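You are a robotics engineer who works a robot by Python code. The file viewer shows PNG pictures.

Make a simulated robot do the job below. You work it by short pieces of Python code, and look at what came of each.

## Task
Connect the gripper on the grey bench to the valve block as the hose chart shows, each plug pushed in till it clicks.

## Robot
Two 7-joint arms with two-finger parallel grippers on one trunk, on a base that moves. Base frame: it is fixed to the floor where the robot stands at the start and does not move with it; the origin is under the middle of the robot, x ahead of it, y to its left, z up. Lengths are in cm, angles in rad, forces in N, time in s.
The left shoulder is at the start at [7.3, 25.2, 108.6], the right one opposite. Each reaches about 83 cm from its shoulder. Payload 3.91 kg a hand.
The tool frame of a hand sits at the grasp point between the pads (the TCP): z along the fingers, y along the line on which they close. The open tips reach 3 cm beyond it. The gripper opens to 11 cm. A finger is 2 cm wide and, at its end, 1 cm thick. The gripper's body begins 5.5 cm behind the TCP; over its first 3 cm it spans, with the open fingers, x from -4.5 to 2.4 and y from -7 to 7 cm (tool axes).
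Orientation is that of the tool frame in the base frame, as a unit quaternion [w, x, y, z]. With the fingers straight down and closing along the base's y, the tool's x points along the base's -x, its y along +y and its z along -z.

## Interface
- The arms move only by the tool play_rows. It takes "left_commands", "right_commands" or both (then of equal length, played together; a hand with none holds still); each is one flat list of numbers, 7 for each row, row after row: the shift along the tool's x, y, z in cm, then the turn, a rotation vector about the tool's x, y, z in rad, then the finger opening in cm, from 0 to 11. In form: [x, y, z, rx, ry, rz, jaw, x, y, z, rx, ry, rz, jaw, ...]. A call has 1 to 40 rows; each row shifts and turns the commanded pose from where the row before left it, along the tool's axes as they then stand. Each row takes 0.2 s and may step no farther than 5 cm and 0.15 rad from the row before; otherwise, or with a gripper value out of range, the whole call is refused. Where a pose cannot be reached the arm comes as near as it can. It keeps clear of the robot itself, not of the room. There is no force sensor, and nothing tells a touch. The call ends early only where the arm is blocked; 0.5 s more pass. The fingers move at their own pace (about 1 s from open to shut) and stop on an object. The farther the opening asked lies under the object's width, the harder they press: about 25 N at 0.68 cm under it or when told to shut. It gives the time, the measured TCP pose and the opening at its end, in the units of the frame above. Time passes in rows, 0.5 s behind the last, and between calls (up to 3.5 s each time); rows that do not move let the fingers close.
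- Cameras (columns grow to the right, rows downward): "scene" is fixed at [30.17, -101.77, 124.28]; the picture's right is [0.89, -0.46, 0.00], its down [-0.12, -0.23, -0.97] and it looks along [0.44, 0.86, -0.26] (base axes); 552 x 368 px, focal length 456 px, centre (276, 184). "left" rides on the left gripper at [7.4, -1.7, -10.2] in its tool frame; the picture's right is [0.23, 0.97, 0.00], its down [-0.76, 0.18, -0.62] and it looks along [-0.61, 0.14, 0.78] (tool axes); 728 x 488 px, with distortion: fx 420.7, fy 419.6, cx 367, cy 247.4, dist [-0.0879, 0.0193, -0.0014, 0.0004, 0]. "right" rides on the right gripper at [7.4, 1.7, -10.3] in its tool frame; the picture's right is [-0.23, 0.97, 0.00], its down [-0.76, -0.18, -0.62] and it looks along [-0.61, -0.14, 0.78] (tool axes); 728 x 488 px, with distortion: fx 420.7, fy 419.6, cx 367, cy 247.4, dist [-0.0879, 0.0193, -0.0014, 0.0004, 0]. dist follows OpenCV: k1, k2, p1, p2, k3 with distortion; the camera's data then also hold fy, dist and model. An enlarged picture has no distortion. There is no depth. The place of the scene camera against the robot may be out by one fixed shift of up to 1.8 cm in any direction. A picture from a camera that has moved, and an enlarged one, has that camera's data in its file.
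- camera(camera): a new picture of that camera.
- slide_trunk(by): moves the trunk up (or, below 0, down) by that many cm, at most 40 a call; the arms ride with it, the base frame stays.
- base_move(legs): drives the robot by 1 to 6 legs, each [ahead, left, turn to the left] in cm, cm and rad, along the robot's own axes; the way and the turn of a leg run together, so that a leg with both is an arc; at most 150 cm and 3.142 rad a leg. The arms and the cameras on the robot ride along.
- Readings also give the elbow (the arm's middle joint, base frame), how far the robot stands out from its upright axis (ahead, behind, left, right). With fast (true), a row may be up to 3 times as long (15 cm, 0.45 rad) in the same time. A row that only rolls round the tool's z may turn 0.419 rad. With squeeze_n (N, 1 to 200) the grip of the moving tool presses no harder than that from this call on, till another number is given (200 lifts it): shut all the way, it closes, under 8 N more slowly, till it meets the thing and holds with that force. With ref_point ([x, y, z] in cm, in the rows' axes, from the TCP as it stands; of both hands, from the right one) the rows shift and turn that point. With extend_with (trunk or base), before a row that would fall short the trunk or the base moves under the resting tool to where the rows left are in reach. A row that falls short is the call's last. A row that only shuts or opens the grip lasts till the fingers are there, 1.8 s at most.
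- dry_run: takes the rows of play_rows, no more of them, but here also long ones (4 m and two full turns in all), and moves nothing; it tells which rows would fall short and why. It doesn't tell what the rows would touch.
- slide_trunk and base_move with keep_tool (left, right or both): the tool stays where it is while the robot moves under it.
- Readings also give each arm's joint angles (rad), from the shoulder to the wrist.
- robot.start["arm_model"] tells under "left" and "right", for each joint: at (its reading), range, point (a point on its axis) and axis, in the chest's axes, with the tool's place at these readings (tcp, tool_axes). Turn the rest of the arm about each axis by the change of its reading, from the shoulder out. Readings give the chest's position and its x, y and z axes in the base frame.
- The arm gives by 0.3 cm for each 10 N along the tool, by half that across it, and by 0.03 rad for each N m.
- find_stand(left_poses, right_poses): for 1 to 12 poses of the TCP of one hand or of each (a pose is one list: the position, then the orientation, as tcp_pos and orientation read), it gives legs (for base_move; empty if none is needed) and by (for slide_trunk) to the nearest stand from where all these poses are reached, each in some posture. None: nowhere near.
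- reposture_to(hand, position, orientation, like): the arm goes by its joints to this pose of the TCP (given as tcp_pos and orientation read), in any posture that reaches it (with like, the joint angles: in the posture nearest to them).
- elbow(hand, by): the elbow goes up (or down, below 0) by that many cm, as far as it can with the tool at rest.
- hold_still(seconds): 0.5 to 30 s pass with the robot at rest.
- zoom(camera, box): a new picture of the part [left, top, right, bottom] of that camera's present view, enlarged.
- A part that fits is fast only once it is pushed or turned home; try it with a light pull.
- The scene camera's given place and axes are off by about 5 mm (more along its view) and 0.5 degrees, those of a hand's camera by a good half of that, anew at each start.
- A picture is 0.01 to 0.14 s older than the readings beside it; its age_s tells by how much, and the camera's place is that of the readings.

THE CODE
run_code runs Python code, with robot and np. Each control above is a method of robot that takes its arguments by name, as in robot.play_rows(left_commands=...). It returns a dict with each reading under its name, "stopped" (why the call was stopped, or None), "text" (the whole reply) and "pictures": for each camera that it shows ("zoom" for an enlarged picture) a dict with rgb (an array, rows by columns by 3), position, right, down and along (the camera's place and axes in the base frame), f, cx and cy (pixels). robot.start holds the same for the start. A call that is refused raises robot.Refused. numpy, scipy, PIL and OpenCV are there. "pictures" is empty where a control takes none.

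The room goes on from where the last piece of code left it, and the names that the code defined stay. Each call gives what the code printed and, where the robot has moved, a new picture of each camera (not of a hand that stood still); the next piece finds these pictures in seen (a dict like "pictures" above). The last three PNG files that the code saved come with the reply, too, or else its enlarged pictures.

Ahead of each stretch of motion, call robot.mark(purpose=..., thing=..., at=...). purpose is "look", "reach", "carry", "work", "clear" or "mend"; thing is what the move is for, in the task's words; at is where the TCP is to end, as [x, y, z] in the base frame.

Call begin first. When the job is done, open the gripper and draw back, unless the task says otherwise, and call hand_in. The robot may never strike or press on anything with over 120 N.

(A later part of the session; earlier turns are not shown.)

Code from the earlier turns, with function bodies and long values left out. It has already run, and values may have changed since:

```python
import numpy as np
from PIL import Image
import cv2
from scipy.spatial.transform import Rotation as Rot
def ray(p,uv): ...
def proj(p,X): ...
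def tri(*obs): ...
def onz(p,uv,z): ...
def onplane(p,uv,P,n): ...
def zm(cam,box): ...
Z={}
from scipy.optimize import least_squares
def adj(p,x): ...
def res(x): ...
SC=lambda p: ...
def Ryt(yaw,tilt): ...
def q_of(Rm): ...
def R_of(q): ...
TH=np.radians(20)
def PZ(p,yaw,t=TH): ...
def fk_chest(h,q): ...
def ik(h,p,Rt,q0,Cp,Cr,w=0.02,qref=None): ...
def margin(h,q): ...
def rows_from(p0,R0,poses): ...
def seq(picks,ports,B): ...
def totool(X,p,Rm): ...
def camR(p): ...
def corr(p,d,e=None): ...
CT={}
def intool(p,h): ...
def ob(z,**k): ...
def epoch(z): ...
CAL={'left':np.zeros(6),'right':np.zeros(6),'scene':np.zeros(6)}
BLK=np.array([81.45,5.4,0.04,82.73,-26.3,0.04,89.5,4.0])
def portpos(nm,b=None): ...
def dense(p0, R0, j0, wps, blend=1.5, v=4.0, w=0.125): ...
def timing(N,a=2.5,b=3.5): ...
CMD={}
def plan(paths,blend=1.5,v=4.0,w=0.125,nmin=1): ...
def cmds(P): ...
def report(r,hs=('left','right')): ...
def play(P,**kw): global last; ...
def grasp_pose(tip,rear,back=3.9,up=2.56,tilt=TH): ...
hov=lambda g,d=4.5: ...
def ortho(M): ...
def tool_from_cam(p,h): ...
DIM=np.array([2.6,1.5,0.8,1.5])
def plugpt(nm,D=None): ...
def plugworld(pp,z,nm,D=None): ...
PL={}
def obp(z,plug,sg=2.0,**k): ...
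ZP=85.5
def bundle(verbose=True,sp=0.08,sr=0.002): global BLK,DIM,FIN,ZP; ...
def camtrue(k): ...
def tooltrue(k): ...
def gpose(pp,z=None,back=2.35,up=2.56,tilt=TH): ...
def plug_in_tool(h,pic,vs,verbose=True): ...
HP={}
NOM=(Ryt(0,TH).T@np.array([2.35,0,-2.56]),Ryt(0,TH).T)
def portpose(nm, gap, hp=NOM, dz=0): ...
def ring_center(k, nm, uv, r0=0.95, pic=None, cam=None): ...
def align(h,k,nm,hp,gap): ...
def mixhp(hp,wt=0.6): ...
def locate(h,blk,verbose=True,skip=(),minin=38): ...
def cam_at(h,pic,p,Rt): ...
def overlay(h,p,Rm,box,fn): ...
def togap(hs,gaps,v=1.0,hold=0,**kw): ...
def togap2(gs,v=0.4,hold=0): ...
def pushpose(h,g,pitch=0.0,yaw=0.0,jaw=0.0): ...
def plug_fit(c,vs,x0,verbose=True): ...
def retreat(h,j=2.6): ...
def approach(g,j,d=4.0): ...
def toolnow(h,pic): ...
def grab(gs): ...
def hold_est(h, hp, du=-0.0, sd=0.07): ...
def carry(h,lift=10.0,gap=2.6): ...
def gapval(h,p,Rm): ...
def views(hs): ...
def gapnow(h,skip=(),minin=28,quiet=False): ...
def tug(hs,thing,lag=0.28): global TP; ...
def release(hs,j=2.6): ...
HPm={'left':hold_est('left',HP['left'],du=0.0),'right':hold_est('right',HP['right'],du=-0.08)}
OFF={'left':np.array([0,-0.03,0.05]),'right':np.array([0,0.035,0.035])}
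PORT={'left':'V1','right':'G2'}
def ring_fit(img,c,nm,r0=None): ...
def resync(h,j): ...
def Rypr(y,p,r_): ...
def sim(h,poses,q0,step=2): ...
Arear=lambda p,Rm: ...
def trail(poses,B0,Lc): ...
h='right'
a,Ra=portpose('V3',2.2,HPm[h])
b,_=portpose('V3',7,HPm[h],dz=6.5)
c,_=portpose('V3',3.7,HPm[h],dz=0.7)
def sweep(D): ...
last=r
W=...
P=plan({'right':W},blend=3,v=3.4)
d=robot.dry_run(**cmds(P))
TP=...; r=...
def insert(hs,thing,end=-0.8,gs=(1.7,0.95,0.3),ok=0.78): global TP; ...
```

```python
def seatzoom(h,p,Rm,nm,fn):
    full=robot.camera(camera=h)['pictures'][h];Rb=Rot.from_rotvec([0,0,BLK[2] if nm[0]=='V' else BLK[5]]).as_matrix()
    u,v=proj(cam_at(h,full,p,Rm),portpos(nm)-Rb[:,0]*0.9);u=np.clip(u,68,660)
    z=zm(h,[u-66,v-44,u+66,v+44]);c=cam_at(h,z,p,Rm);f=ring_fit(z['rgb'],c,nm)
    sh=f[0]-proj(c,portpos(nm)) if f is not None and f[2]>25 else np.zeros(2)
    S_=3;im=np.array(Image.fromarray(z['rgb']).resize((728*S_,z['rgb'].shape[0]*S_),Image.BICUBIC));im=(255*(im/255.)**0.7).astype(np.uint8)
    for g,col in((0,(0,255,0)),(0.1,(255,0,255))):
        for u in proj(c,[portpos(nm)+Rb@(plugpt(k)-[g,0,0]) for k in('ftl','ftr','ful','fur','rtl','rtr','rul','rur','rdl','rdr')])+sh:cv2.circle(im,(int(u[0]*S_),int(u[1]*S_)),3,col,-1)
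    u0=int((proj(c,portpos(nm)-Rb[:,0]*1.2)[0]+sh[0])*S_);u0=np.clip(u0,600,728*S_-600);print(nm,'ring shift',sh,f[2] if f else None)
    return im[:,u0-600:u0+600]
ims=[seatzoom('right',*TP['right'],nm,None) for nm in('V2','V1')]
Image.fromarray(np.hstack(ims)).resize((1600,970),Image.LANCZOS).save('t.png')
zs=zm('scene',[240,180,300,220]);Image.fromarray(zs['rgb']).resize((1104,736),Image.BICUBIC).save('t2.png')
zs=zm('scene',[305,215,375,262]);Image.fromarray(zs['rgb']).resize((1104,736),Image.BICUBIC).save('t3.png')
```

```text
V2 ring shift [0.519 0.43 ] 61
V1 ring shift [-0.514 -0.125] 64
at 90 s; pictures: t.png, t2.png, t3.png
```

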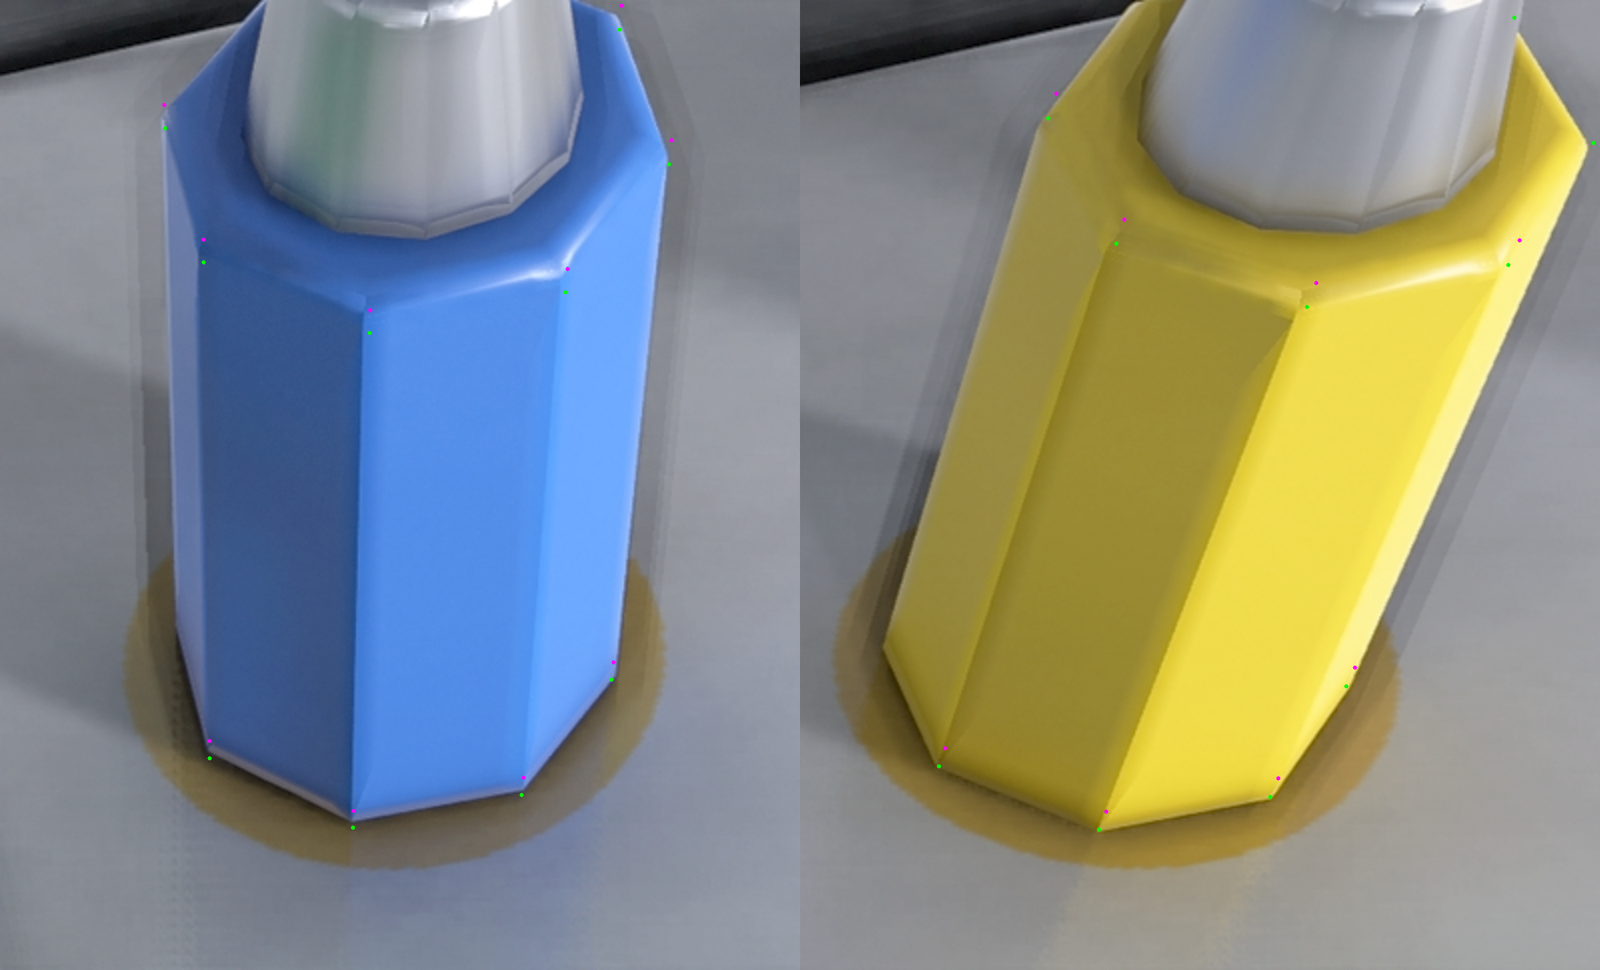

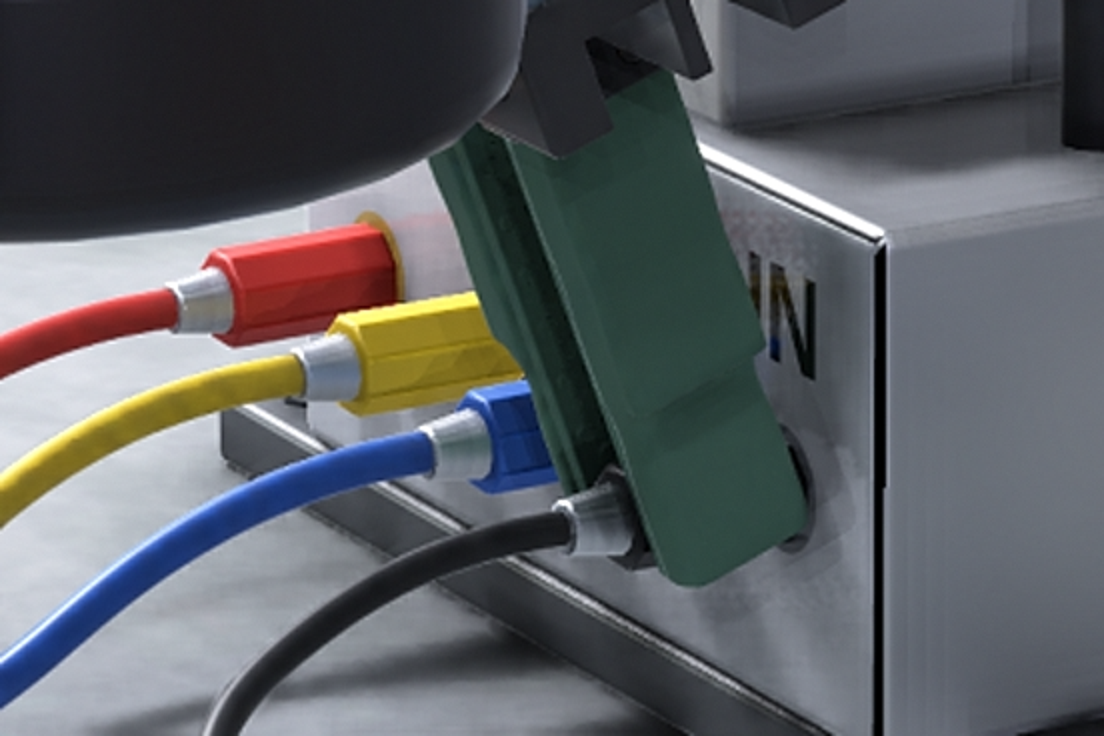

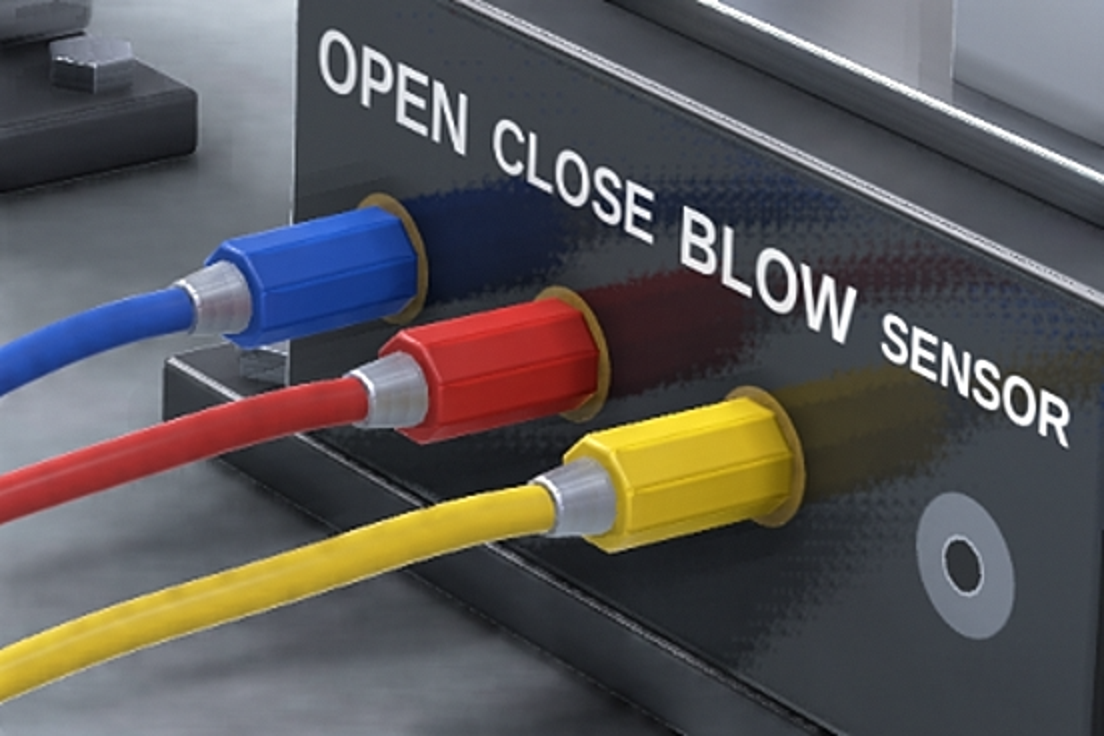

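```python
cs=corr(Z['s22'],CAL['scene'])
t_=onz(cs,(326,205),ZP);r_=onz(cs,(176,160),ZP);d=t_-r_;ky=np.arctan2(d[1],d[0]);print(t_,r_,np.linalg.norm(d),ky)
PL['kB']=np.r_[r_[:2]+(DIM[0]+DIM[2])*np.array([np.cos(ky),np.sin(ky)]),ky]
gR=gpose(PL['kB']);print(gR[0])
P=release(['right'])
robot.mark(purpose='clear',thing='black plug in IN',at=[float(x) for x in P['right'][-1][0]])
r=play(P)
P=plan({'right':retreat('right')+[(np.array([72,-28,97.5]),Ryt(-0.55,TH),3.0)]+approach(gR,3.2)},blend=1.8)
d=robot.dry_run(**cmds({'right':P['right']+[(gR[0],gR[1],3)]}));print(len(P['right']),d['text'])
for p,Rm,_ in P['right'][::2]:
    cam=p+Rm@CT['right'][0];cor=[p+Rm@[x,y,-5.5] for x in(-4.5,2.4) for y in(-7,7)]
    print(p.round(1),'cam',cam.round(1),'body xmax %.1f'%max(c_[0] for c_ in cor))
```

```text
[ 76.965 -53.103  85.596] [ 74.869 -49.364  85.596] 4.2864808860178085 -1.0600064645624199
[ 75.387 -50.287  88.156]
t 90.3 stopped None chest [24.09, -11.34, 109.55]
right tcp [79.79 -6.86 91.75] meas-cmd [-0.01  -0.098 -0.165] rot mrad [1. 2. 2.] grip 2.59 q [ 2.12  0.03 -1.55  1.22 -1.89  1.46 -1.96] elbow [58.87, -34.42, 109.03]
16 every row is in reach
[79.4 -6.8 92.6] cam [68.9 -5.4 99.7] body xmax 82.0
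[76.  -8.8 96.4] cam [ 65.6  -6.8 103.5] body xmax 78.5
[ 74.4 -16.2  96.9] cam [ 64.6 -12.1 104. ] body xmax 78.3
[ 72.9 -23.6  97.3] cam [ 64.1 -17.7 104.4] body xmax 77.9
[ 72.3 -31.1  97.1] cam [ 64.9 -23.6 104.3] body xmax 78.4
[ 73.1 -38.6  96.3] cam [ 67.2 -29.8 103.4] body xmax 79.8
[ 73.9 -46.1  95.3] cam [ 69.8 -36.3 102.4] body xmax 81.1
[ 74.6 -48.9  92.4] cam [ 71.  -39.   99.5] body xmax 81.9
at 90 s; pictures: scene, right
```

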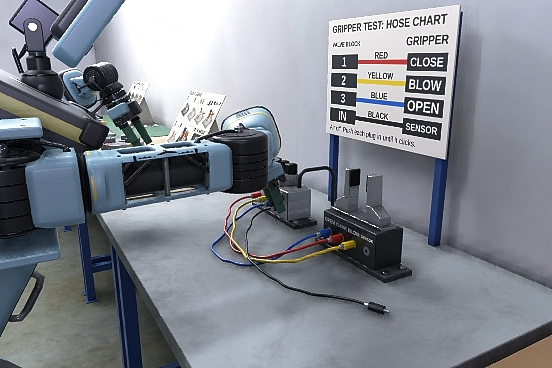

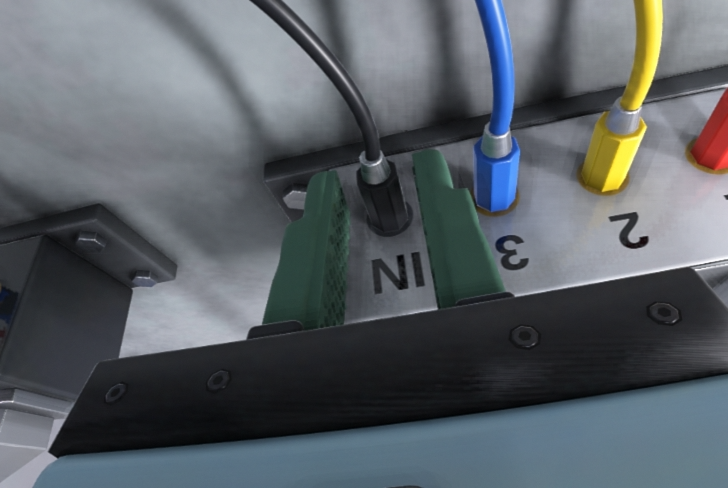

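```python
robot.mark(purpose='reach',thing='black lead second plug',at=[float(x) for x in gR[0]])
r=play(P)
Z['r23_b']=zm('right',[290,95,460,208])
```

```text
t 94.1 stopped None chest [24.08, -11.32, 109.77]
right tcp [ 74.7  -49.4   91.54] meas-cmd [-0.018 -0.306 -0.374] rot mrad [ 2.  0. -3.] grip 3.22 q [ 2.09  0.98 -1.52  1.72 -1.92  1.68 -1.36] elbow [47.28, -62.44, 108.61]
at 94 s; pictures: scene, right, 417_zoom.png
```

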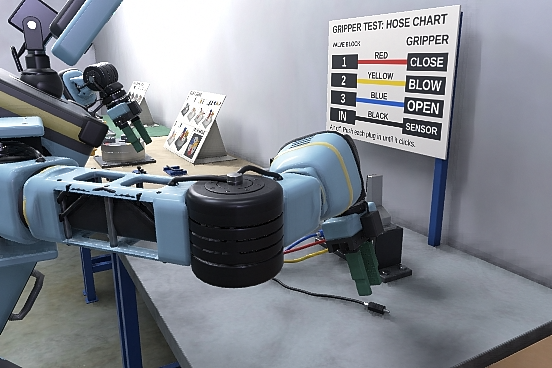

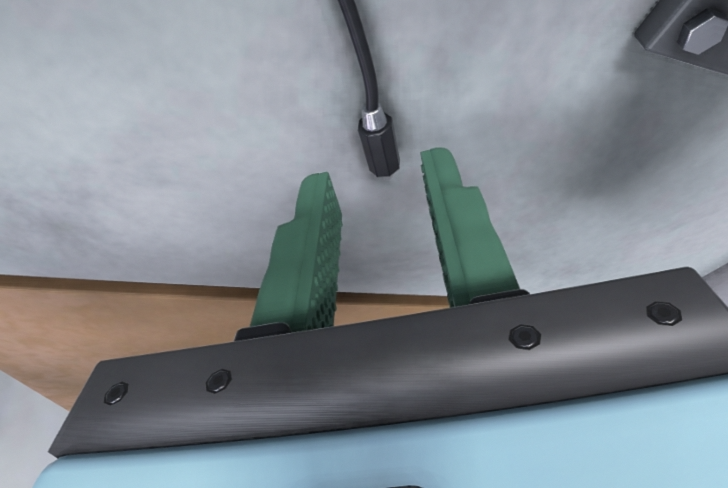

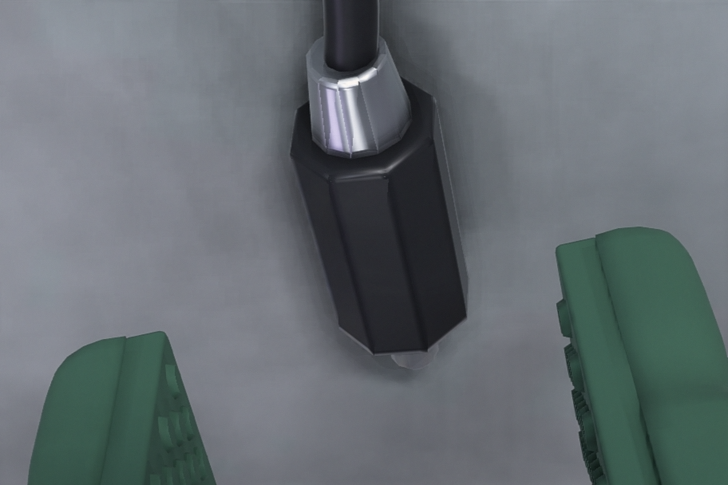

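```python
TN={'right':toolnow('right',Z['r23_b'])}
a_,b_,_,_=fk_chest('right',last['right_joint angles']);print('fk',ortho(np.array(last['chest axes']).T)@a_+last['chest position']-CMD['right'][0])
vs=dict(rtr=(330,182),rtl=(386,177),rur=(291,153),rul=(433,140),rdr=(298,110),rdl=(434,98),ftr=(373,354),ftl=(427,351),fur=(338,326),ful=(467,318))
cr=cam_at('right',Z['r23_b'],*TN['right'])
def f(x):
    Rp_=Rot.from_euler('ZYX',[x[3],x[4],x[5]]).as_matrix()
    return np.r_[((proj(cr,[x[:3]+Rp_@plugpt(k) for k in vs])-np.array(list(vs.values())))/1.5).ravel(),(x[2]-ZP-0.04)/0.12,x[4]/0.03]
s=least_squares(f,np.r_[PL['kB'][:2],ZP,PL['kB'][2],0,0]);print(s.x,np.sqrt(np.mean(s.fun**2)),np.sqrt(np.diag(np.linalg.inv(s.jac.T@s.jac))));kb=s.x
```

```text
right cam-cmd [ 0.028 -0.162 -0.333] tcp-cmd [-0.018 -0.306 -0.374]
fk [-0.    -0.231 -0.217]
[ 76.517 -52.341  85.611  -1.09    0.01    0.166] 0.6886211763521431 [0.028 0.061 0.06  0.004 0.007 0.009]
at 94 s; pictures: none, as the robot has not moved
```

```python
pc,_=tool_from_cam(Z['r23_b'],'right');pf=ortho(np.array(last['chest axes']).T)@a_+last['chest position']
TN['right']=((pc+np.array(last['right_tcp_pos'])+pf)/3,TN['right'][1]);cr=cam_at('right',Z['r23_b'],*TN['right'])
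s=least_squares(f,kb);kb=s.x;print(kb)
CMD['right']=(*TN['right'],3.2)
Rk=Rot.from_euler('ZYX',[kb[3],0,0.09]).as_matrix()
gp=np.r_[kb[:2],ZP+0.03]+Rk@np.array([-2.38,0,2.57]);gRm=Rk@Ryt(0,TH)
print('lowest finger corner over bench',min((gp+gRm@[0.97,y,2.95])[2] for y in(-1.6,1.6))-(ZP-0.69))
P=grab({'right':(gp,gRm,2.3)})
r=play(P)
Z['r24_b']=zm('right',[300,138,460,245])
```

```text
[ 76.509 -52.4    85.557  -1.09    0.011   0.166]
lowest finger corner over bench 0.044502195632716735
t 95.7 stopped None chest [24.05, -11.42, 109.47]
right tcp [ 75.07 -50.33  88.38] meas-cmd [-0.133  0.067  0.195] rot mrad [ 1. -0. -4.] grip 1.31 q [ 2.06  1.02 -1.57  1.75 -1.96  1.54 -1.29] elbow [45.7, -63.55, 107.65]
at 96 s; pictures: scene, right, 420_zoom.png
```

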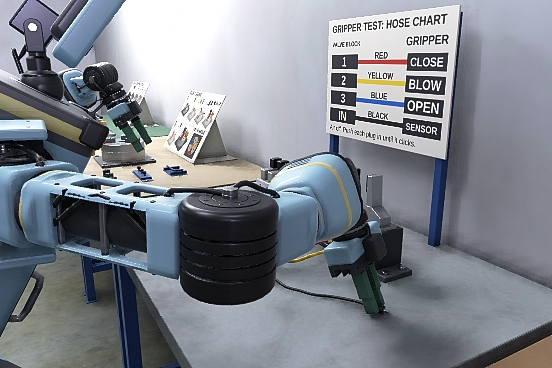

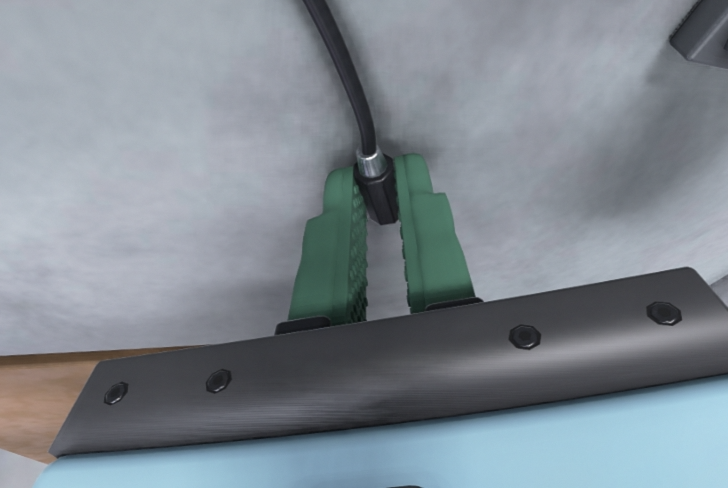

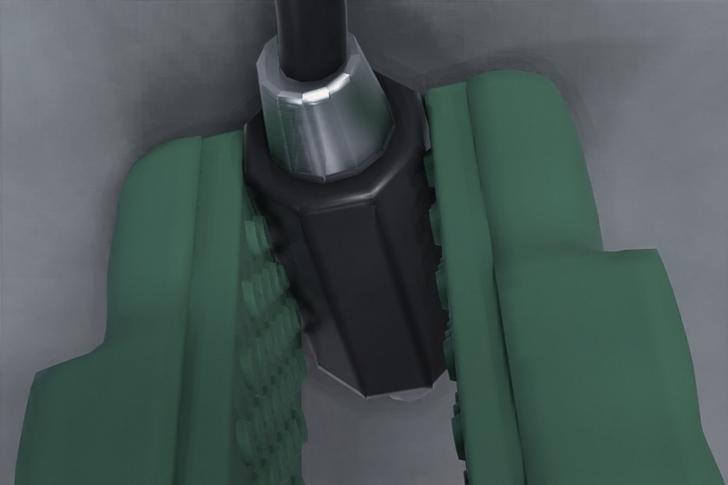

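```python
HP['right']=plug_in_tool('right',Z['r24_b'],dict(rtr=(301,209),rtl=(376,201),rur=(245,183),rul=(425,150),rdr=(246,124),rdl=(421,94),ftr=(366,398),ftl=(432,386),fur=(317,365)))
hp=hold_est('right',HP['right'],du=-0.08)
rv=Rot.from_matrix(NOM[1].T@hp[1]).as_rotvec();rv[0]=0;HPm['right']=(hp[0],NOM[1]@Rot.from_rotvec(rv).as_matrix())
PORT['right']='G3';OFF['right']=np.array([0,0.035,0.025]);h='right'
p,Rm,_=CMD[h];a,Ra=portpose('G3',2.2,HPm[h]);b,_=portpose('G3',5.8,HPm[h],dz=1.8);c,_=portpose('G3',3.7,HPm[h],dz=0.3)
P=plan({h:[(p+[0,0,5.5],Rm,0),(b,Ra,0),(c,Ra,0),(a+OFF[h],Ra,0)]},blend=1.8)
d=robot.dry_run(**cmds(P));print(len(P['right']),d['text'])
if 'short' not in d['text']:
    robot.mark(purpose='carry',thing='black lead to SENSOR',at=[float(x) for x in a])
    r=play(P)
    TP={'right':gapnow('right',minin=24)}
    overlay('right',*TP['right'],[300,155,465,265],'oR.png')
```

```text
right plug front in tool [-1.461 -0.007  3.475] rot [0.047 0.004 0.002] sd [0.055 0.014 0.08  0.01  0.008 0.005] rms px 1.4
right along/left/up against nominal [ 0.14  -0.    -0.153]
14 every row is in reach
t 98.8 stopped None chest [23.91, -11.4, 109.78]
right tcp [ 78.61 -38.69  92.35] meas-cmd [-0.168  0.135  0.299] rot mrad [ 2. -2. -0.] grip 1.31 q [ 2.09  0.87 -1.51  1.72 -1.83  1.38 -2.3 ] elbow [49.44, -60.04, 108.35]
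right rings [('G0', 0.916, 66), ('G1', 0.916, 28), ('G2', 0.916, 62), ('G3', 0.908, 42)] corr [ 0.007 -0.111 -0.012] [2.3 0.1 0.7] cost 62.3
right plug front - port [-2.35   0.156  0.231] gap if concentric 2.043 commanded [-2.199  0.035  0.025] axis [1.    0.001 0.001]
at 99 s; pictures: scene, right, oR.png
```

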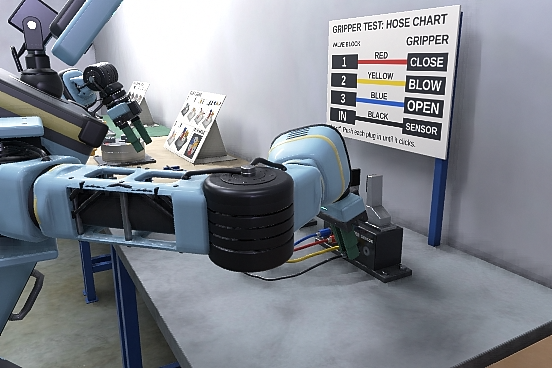

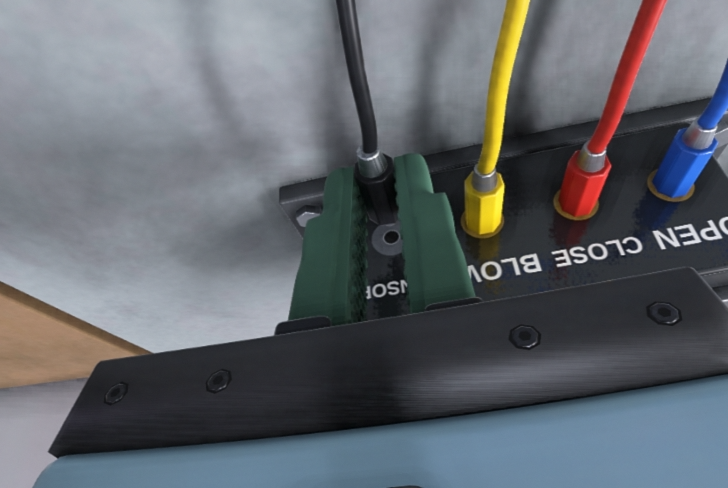

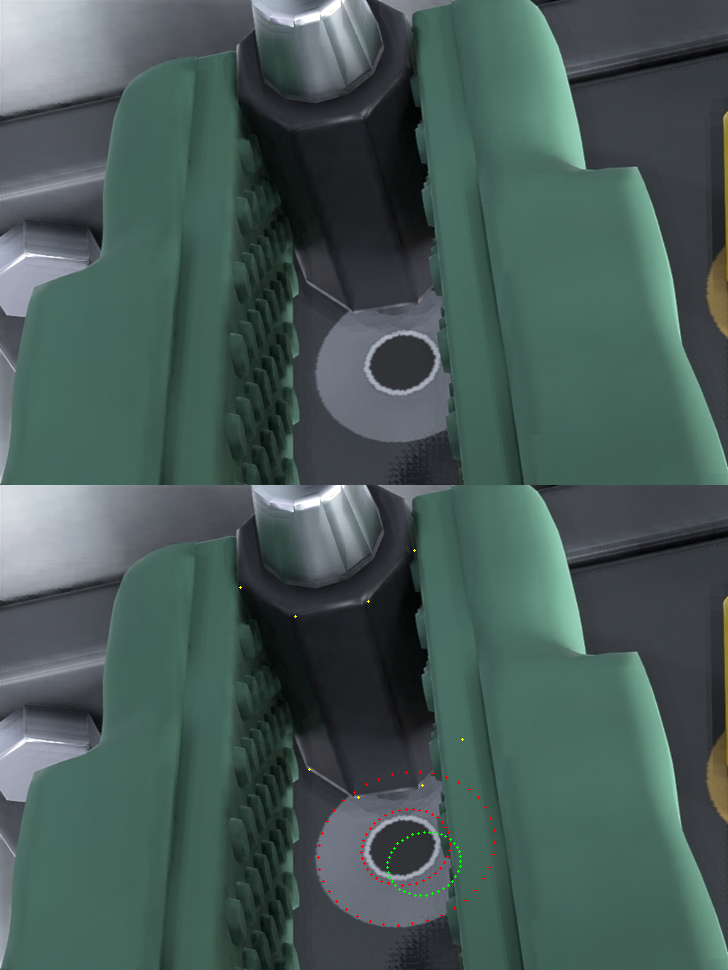

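```python
_loc=locate
def locate(h,blk,verbose=True,skip=(),minin=38): return _loc(h,blk,verbose,tuple(skip)+('G1',),minin)
TP={'right':gapnow('right',minin=30)}
overlay('right',*TP['right'],[330,180,450,260],'oR.png')
```

```text
right rings [('G0', 0.916, 64), ('G2', 0.916, 62), ('G3', 0.908, 43)] corr [-0.085 -0.068  0.029] [ 0.5  0.1 -0.2] cost 1.2
right plug front - port [-2.441  0.196  0.271] gap if concentric 2.080 commanded [-2.199  0.035  0.025] axis [ 1.    -0.     0.001]
at 99 s; pictures: oR.png
```

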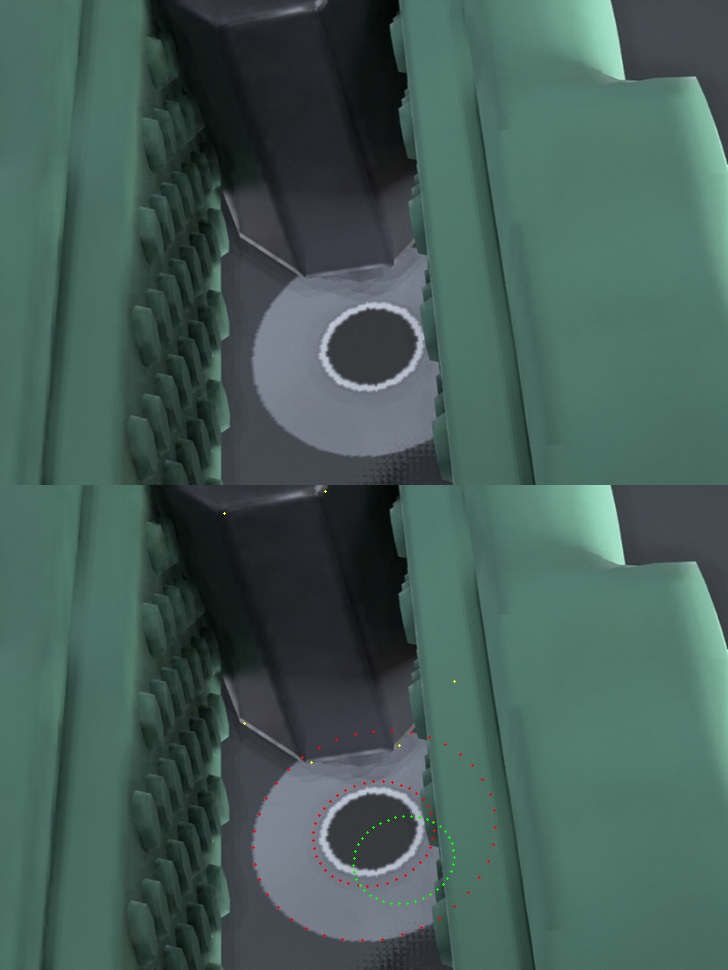

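```python
OFF['right']=np.array([0,0.035,0.045])
insert(['right'],'black plug into SENSOR');views(['right'])
```

```text
t 100.4 stopped None chest [23.95, -11.37, 109.81]
right tcp [ 80.38 -38.77  92.15] meas-cmd [-0.286 -0.011  0.092] rot mrad [ 3. 12. -2.] grip 1.31 q [ 2.09  0.82 -1.51  1.62 -1.82  1.37 -2.35] elbow [50.55, -59.06, 108.53]
right rings [('G0', 0.916, 65), ('G2', 0.916, 57)] corr [-0.002 -0.076 -0.029] [ 0.3  0.1 -0.4] cost 0.6
right plug front - port [-0.565  0.021  0.023] gap if concentric 0.535 commanded [-0.299  0.035  0.042] axis [ 1.    -0.001 -0.003]
t 101.3 stopped None chest [23.72, -11.39, 109.61]
right tcp [ 81.06 -38.65  92.12] meas-cmd [-0.676  0.071  0.097] rot mrad [-0. 25.  1.] grip 1.31 q [ 2.11  0.8  -1.54  1.59 -1.8   1.36 -2.37] elbow [51.01, -58.24, 108.57]
right rings [('G2', 0.916, 59)] corr [-0.039 -0.037 -0.063] [-0.2  0.1  0. ] cost 0.4
right plug front - port [ 0.003  0.027 -0.018] gap if concentric 0.021 commanded [0.801 0.035 0.035] axis [ 1.     0.    -0.003]
at 101 s; pictures: scene, right, oR.png
```

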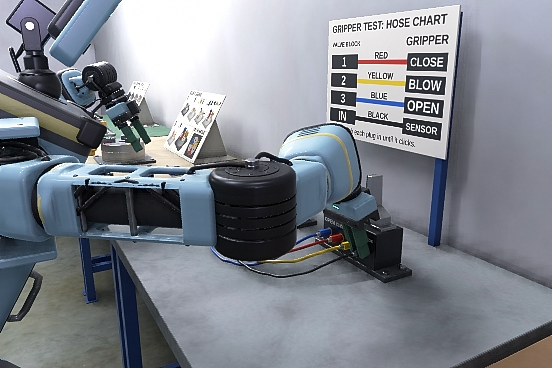

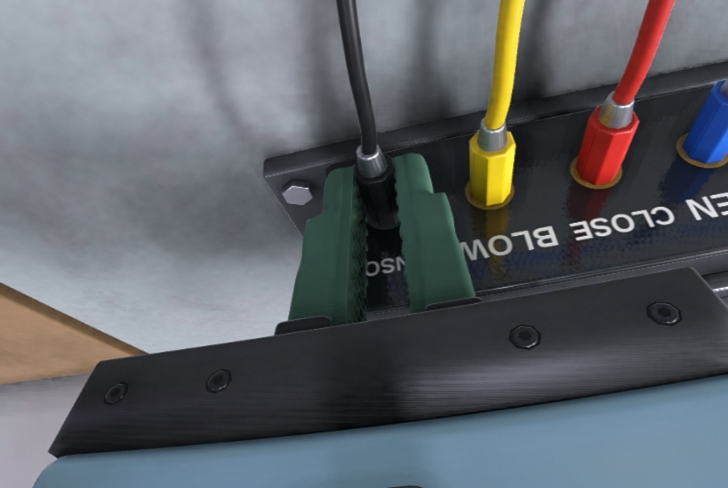

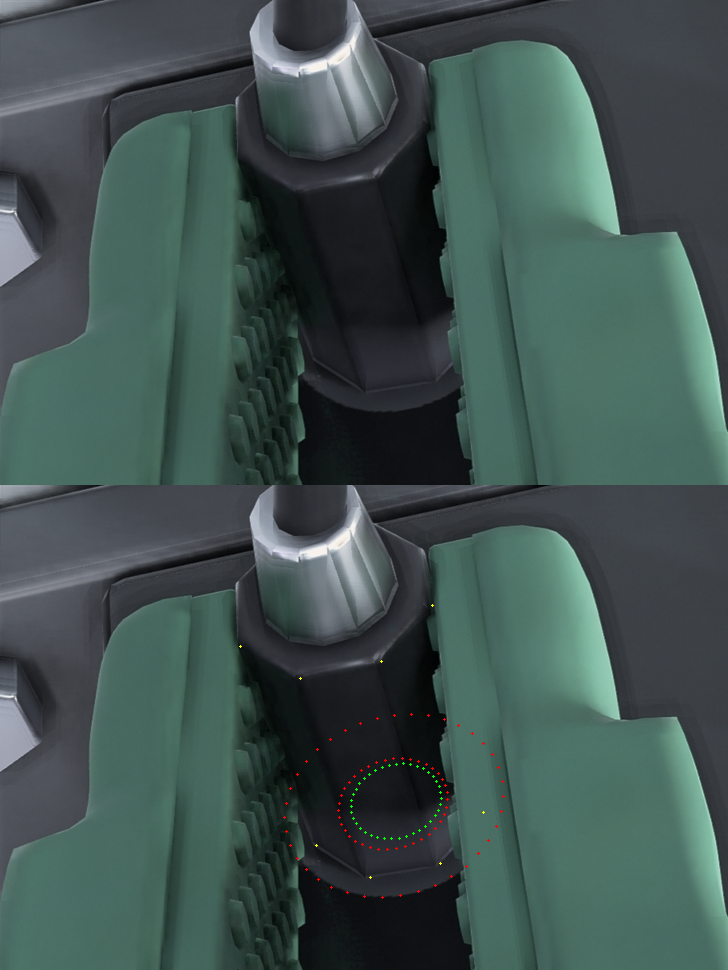

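```python
tug(['right'],'light pull on the black plug in SENSOR',0.26);views(['right'])
ims=[seatzoom('right',*TP['right'],nm,None) for nm in('G2','G1')]
Image.fromarray(np.hstack(ims)).resize((1600,970),Image.LANCZOS).save('t.png')
```

```text
t 102.0 stopped None chest [24.06, -11.29, 109.55]
right tcp [ 81.05 -38.67  92.11] meas-cmd [0.309 0.088 0.013] rot mrad [ 2. -0. -0.] grip 1.3 q [ 2.11  0.82 -1.54  1.61 -1.8   1.36 -2.36] elbow [50.61, -58.53, 108.68]
right rings [('G2', 0.916, 57)] corr [-0.02  -0.036 -0.038] [-0.1  0.1 -0. ] cost 0.2
right plug front - port [ 0.034  0.034 -0.04 ] gap if concentric 0.018 commanded [-0.256  0.035  0.051] axis [ 1.     0.    -0.008]
G2 ring shift [0.087 0.473] 59
G1 ring shift [ 29.447 -17.042] 28
at 102 s; pictures: scene, oR.png, t.png
```

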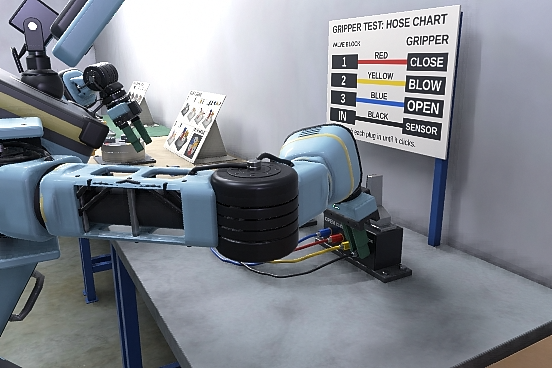

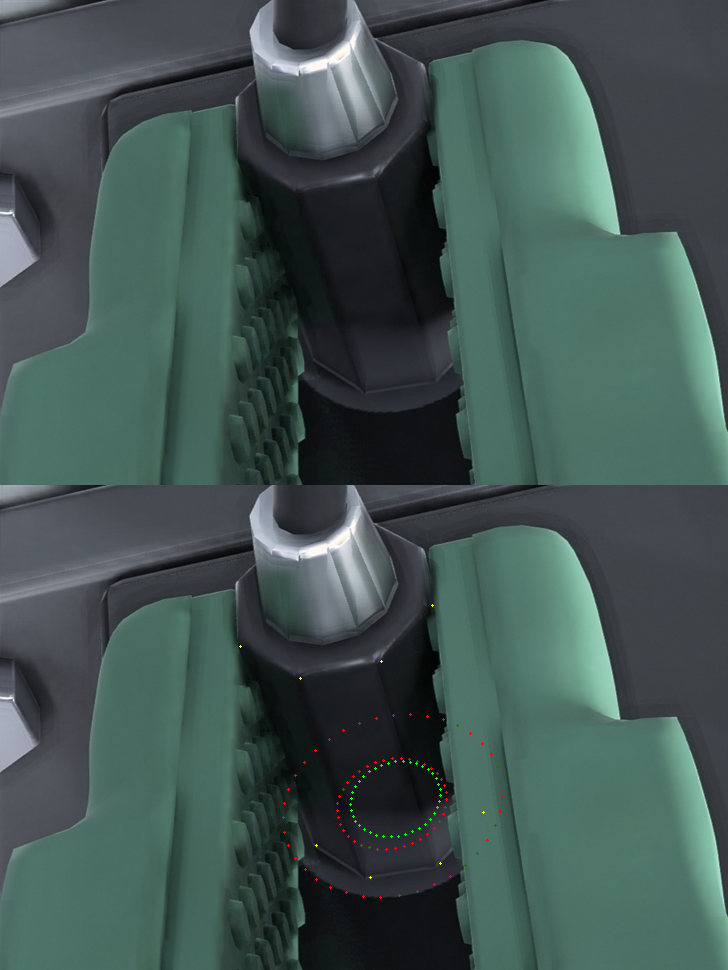

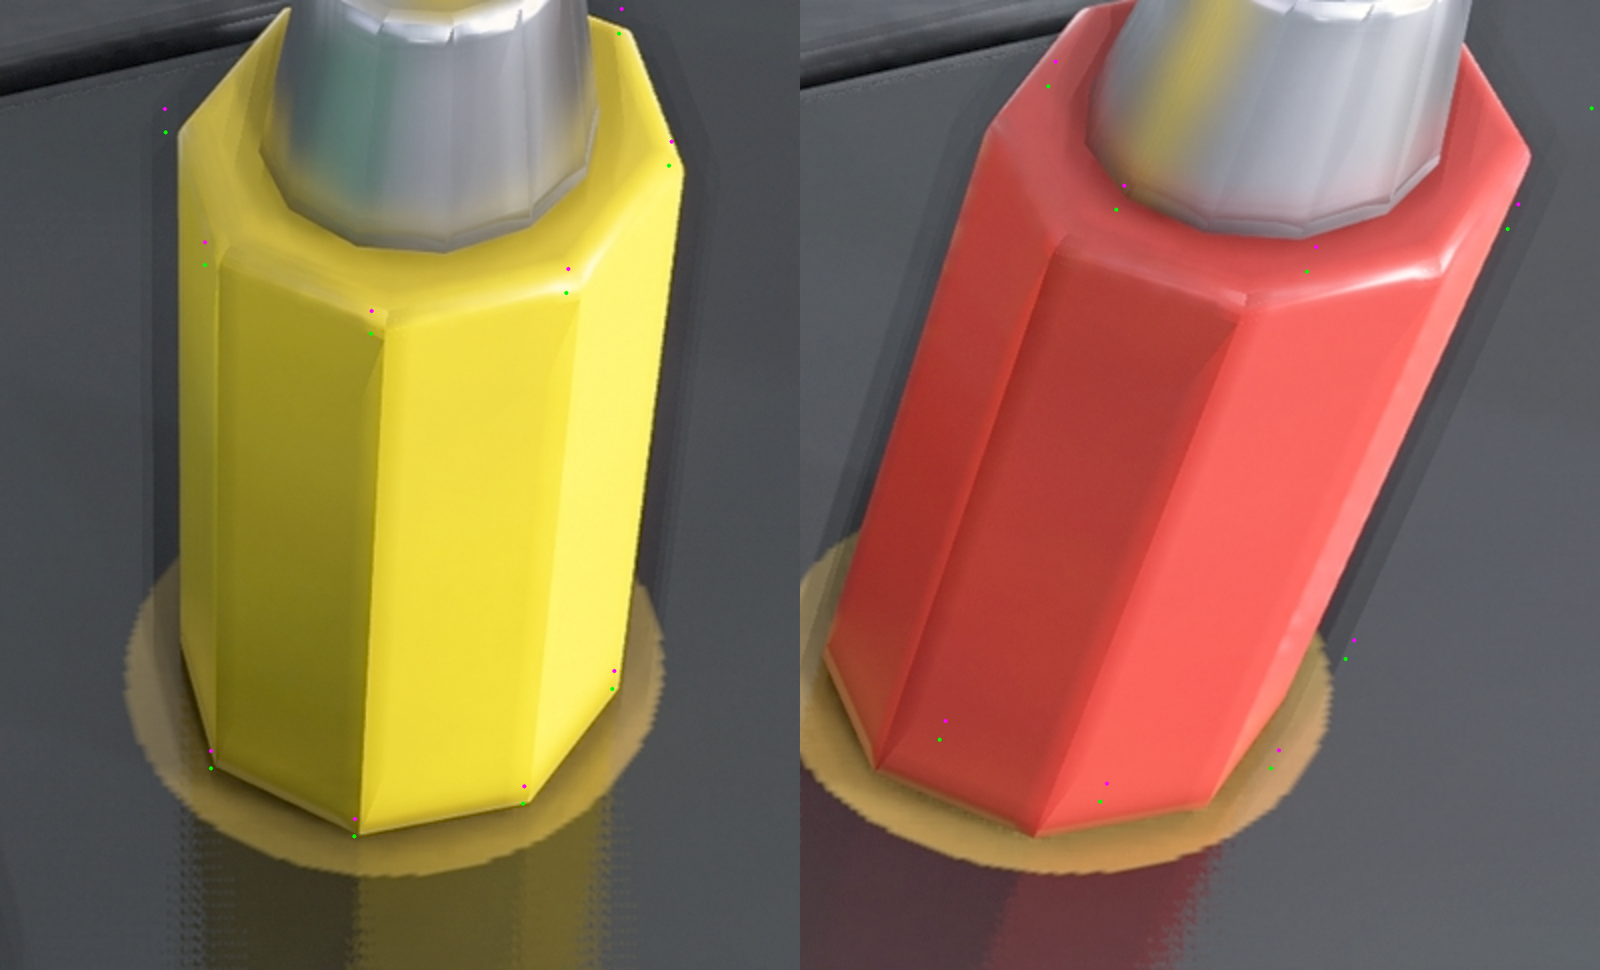

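```python
P=release(['right'])
P2=None
CMD_keep=CMD['right'];CMD['right']=P['right'][-1]
Q=plan({'right':retreat('right')+[(np.array([68,-38,120.]),Ryt(0.1,np.radians(42)),11)]},blend=1.8)
CMD['right']=CMD_keep
P['right']+=Q['right']
d=robot.dry_run(**cmds(P));print(len(P['right']),d['text'])
if 'short' not in d['text']:
    robot.mark(purpose='clear',thing='black plug in SENSOR',at=[68,-38,120])
    r=play(P)
    a1=zm('scene',[240,178,320,231]);a2=zm('scene',[305,212,395,272]);a3=zm('scene',[190,140,430,300])
```

```text
13 every row is in reach
t 105.4 stopped None chest [24.05, -11.35, 109.8]
right tcp [ 68.27 -38.15 119.9 ] meas-cmd [ 0.27 -0.15 -0.1 ] rot mrad [ 1. -0. -3.] grip 10.77 q [ 2.55  1.   -1.25  2.02 -1.64  1.65 -2.22] elbow [43.89, -63.24, 118.09]
at 105 s; pictures: scene, right, 456_zoom.png, 457_zoom.png, 458_zoom.png
```

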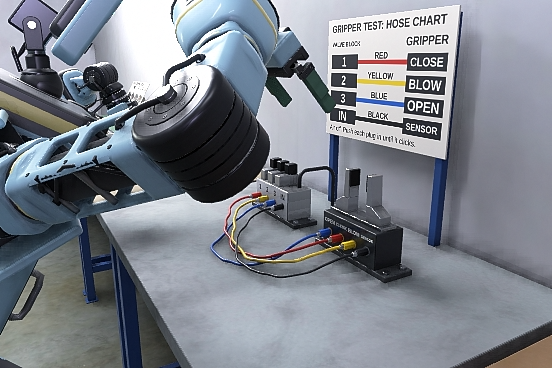

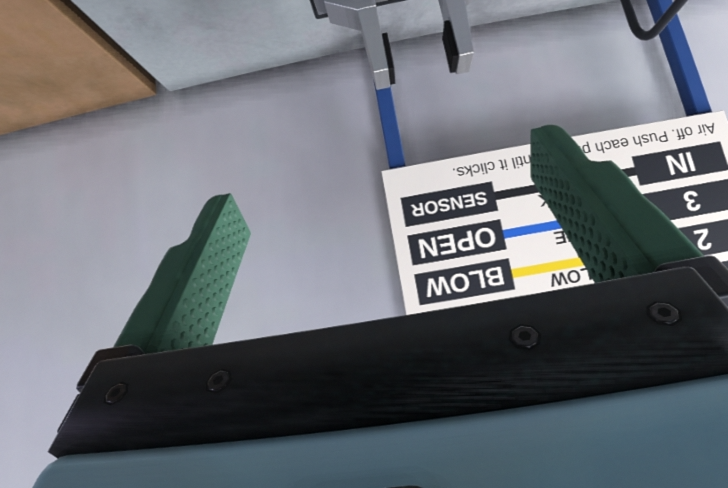

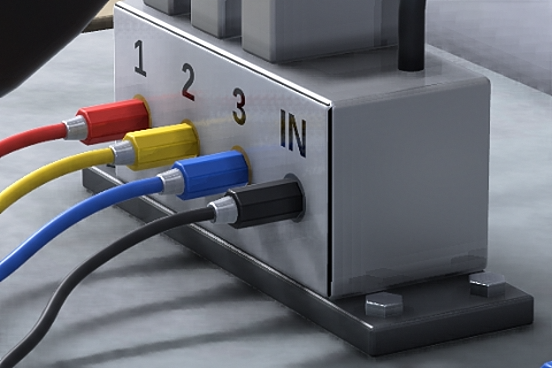

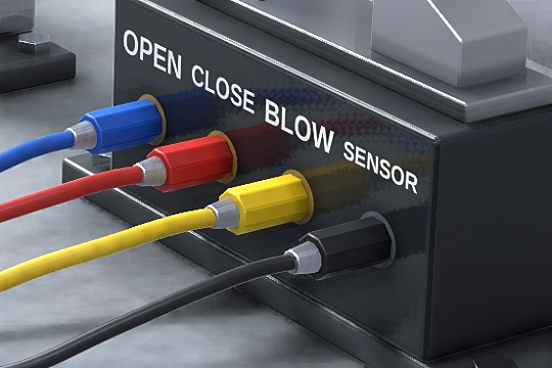

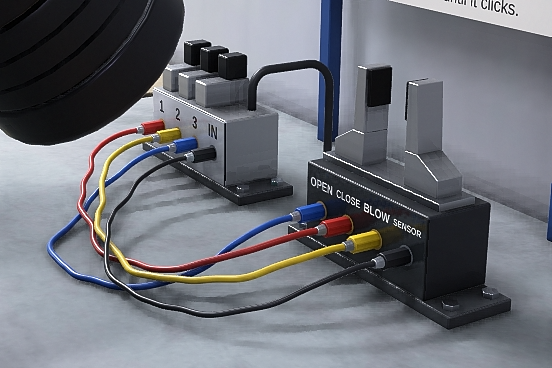

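Request:
hand_in()

```text
Handed in.
```

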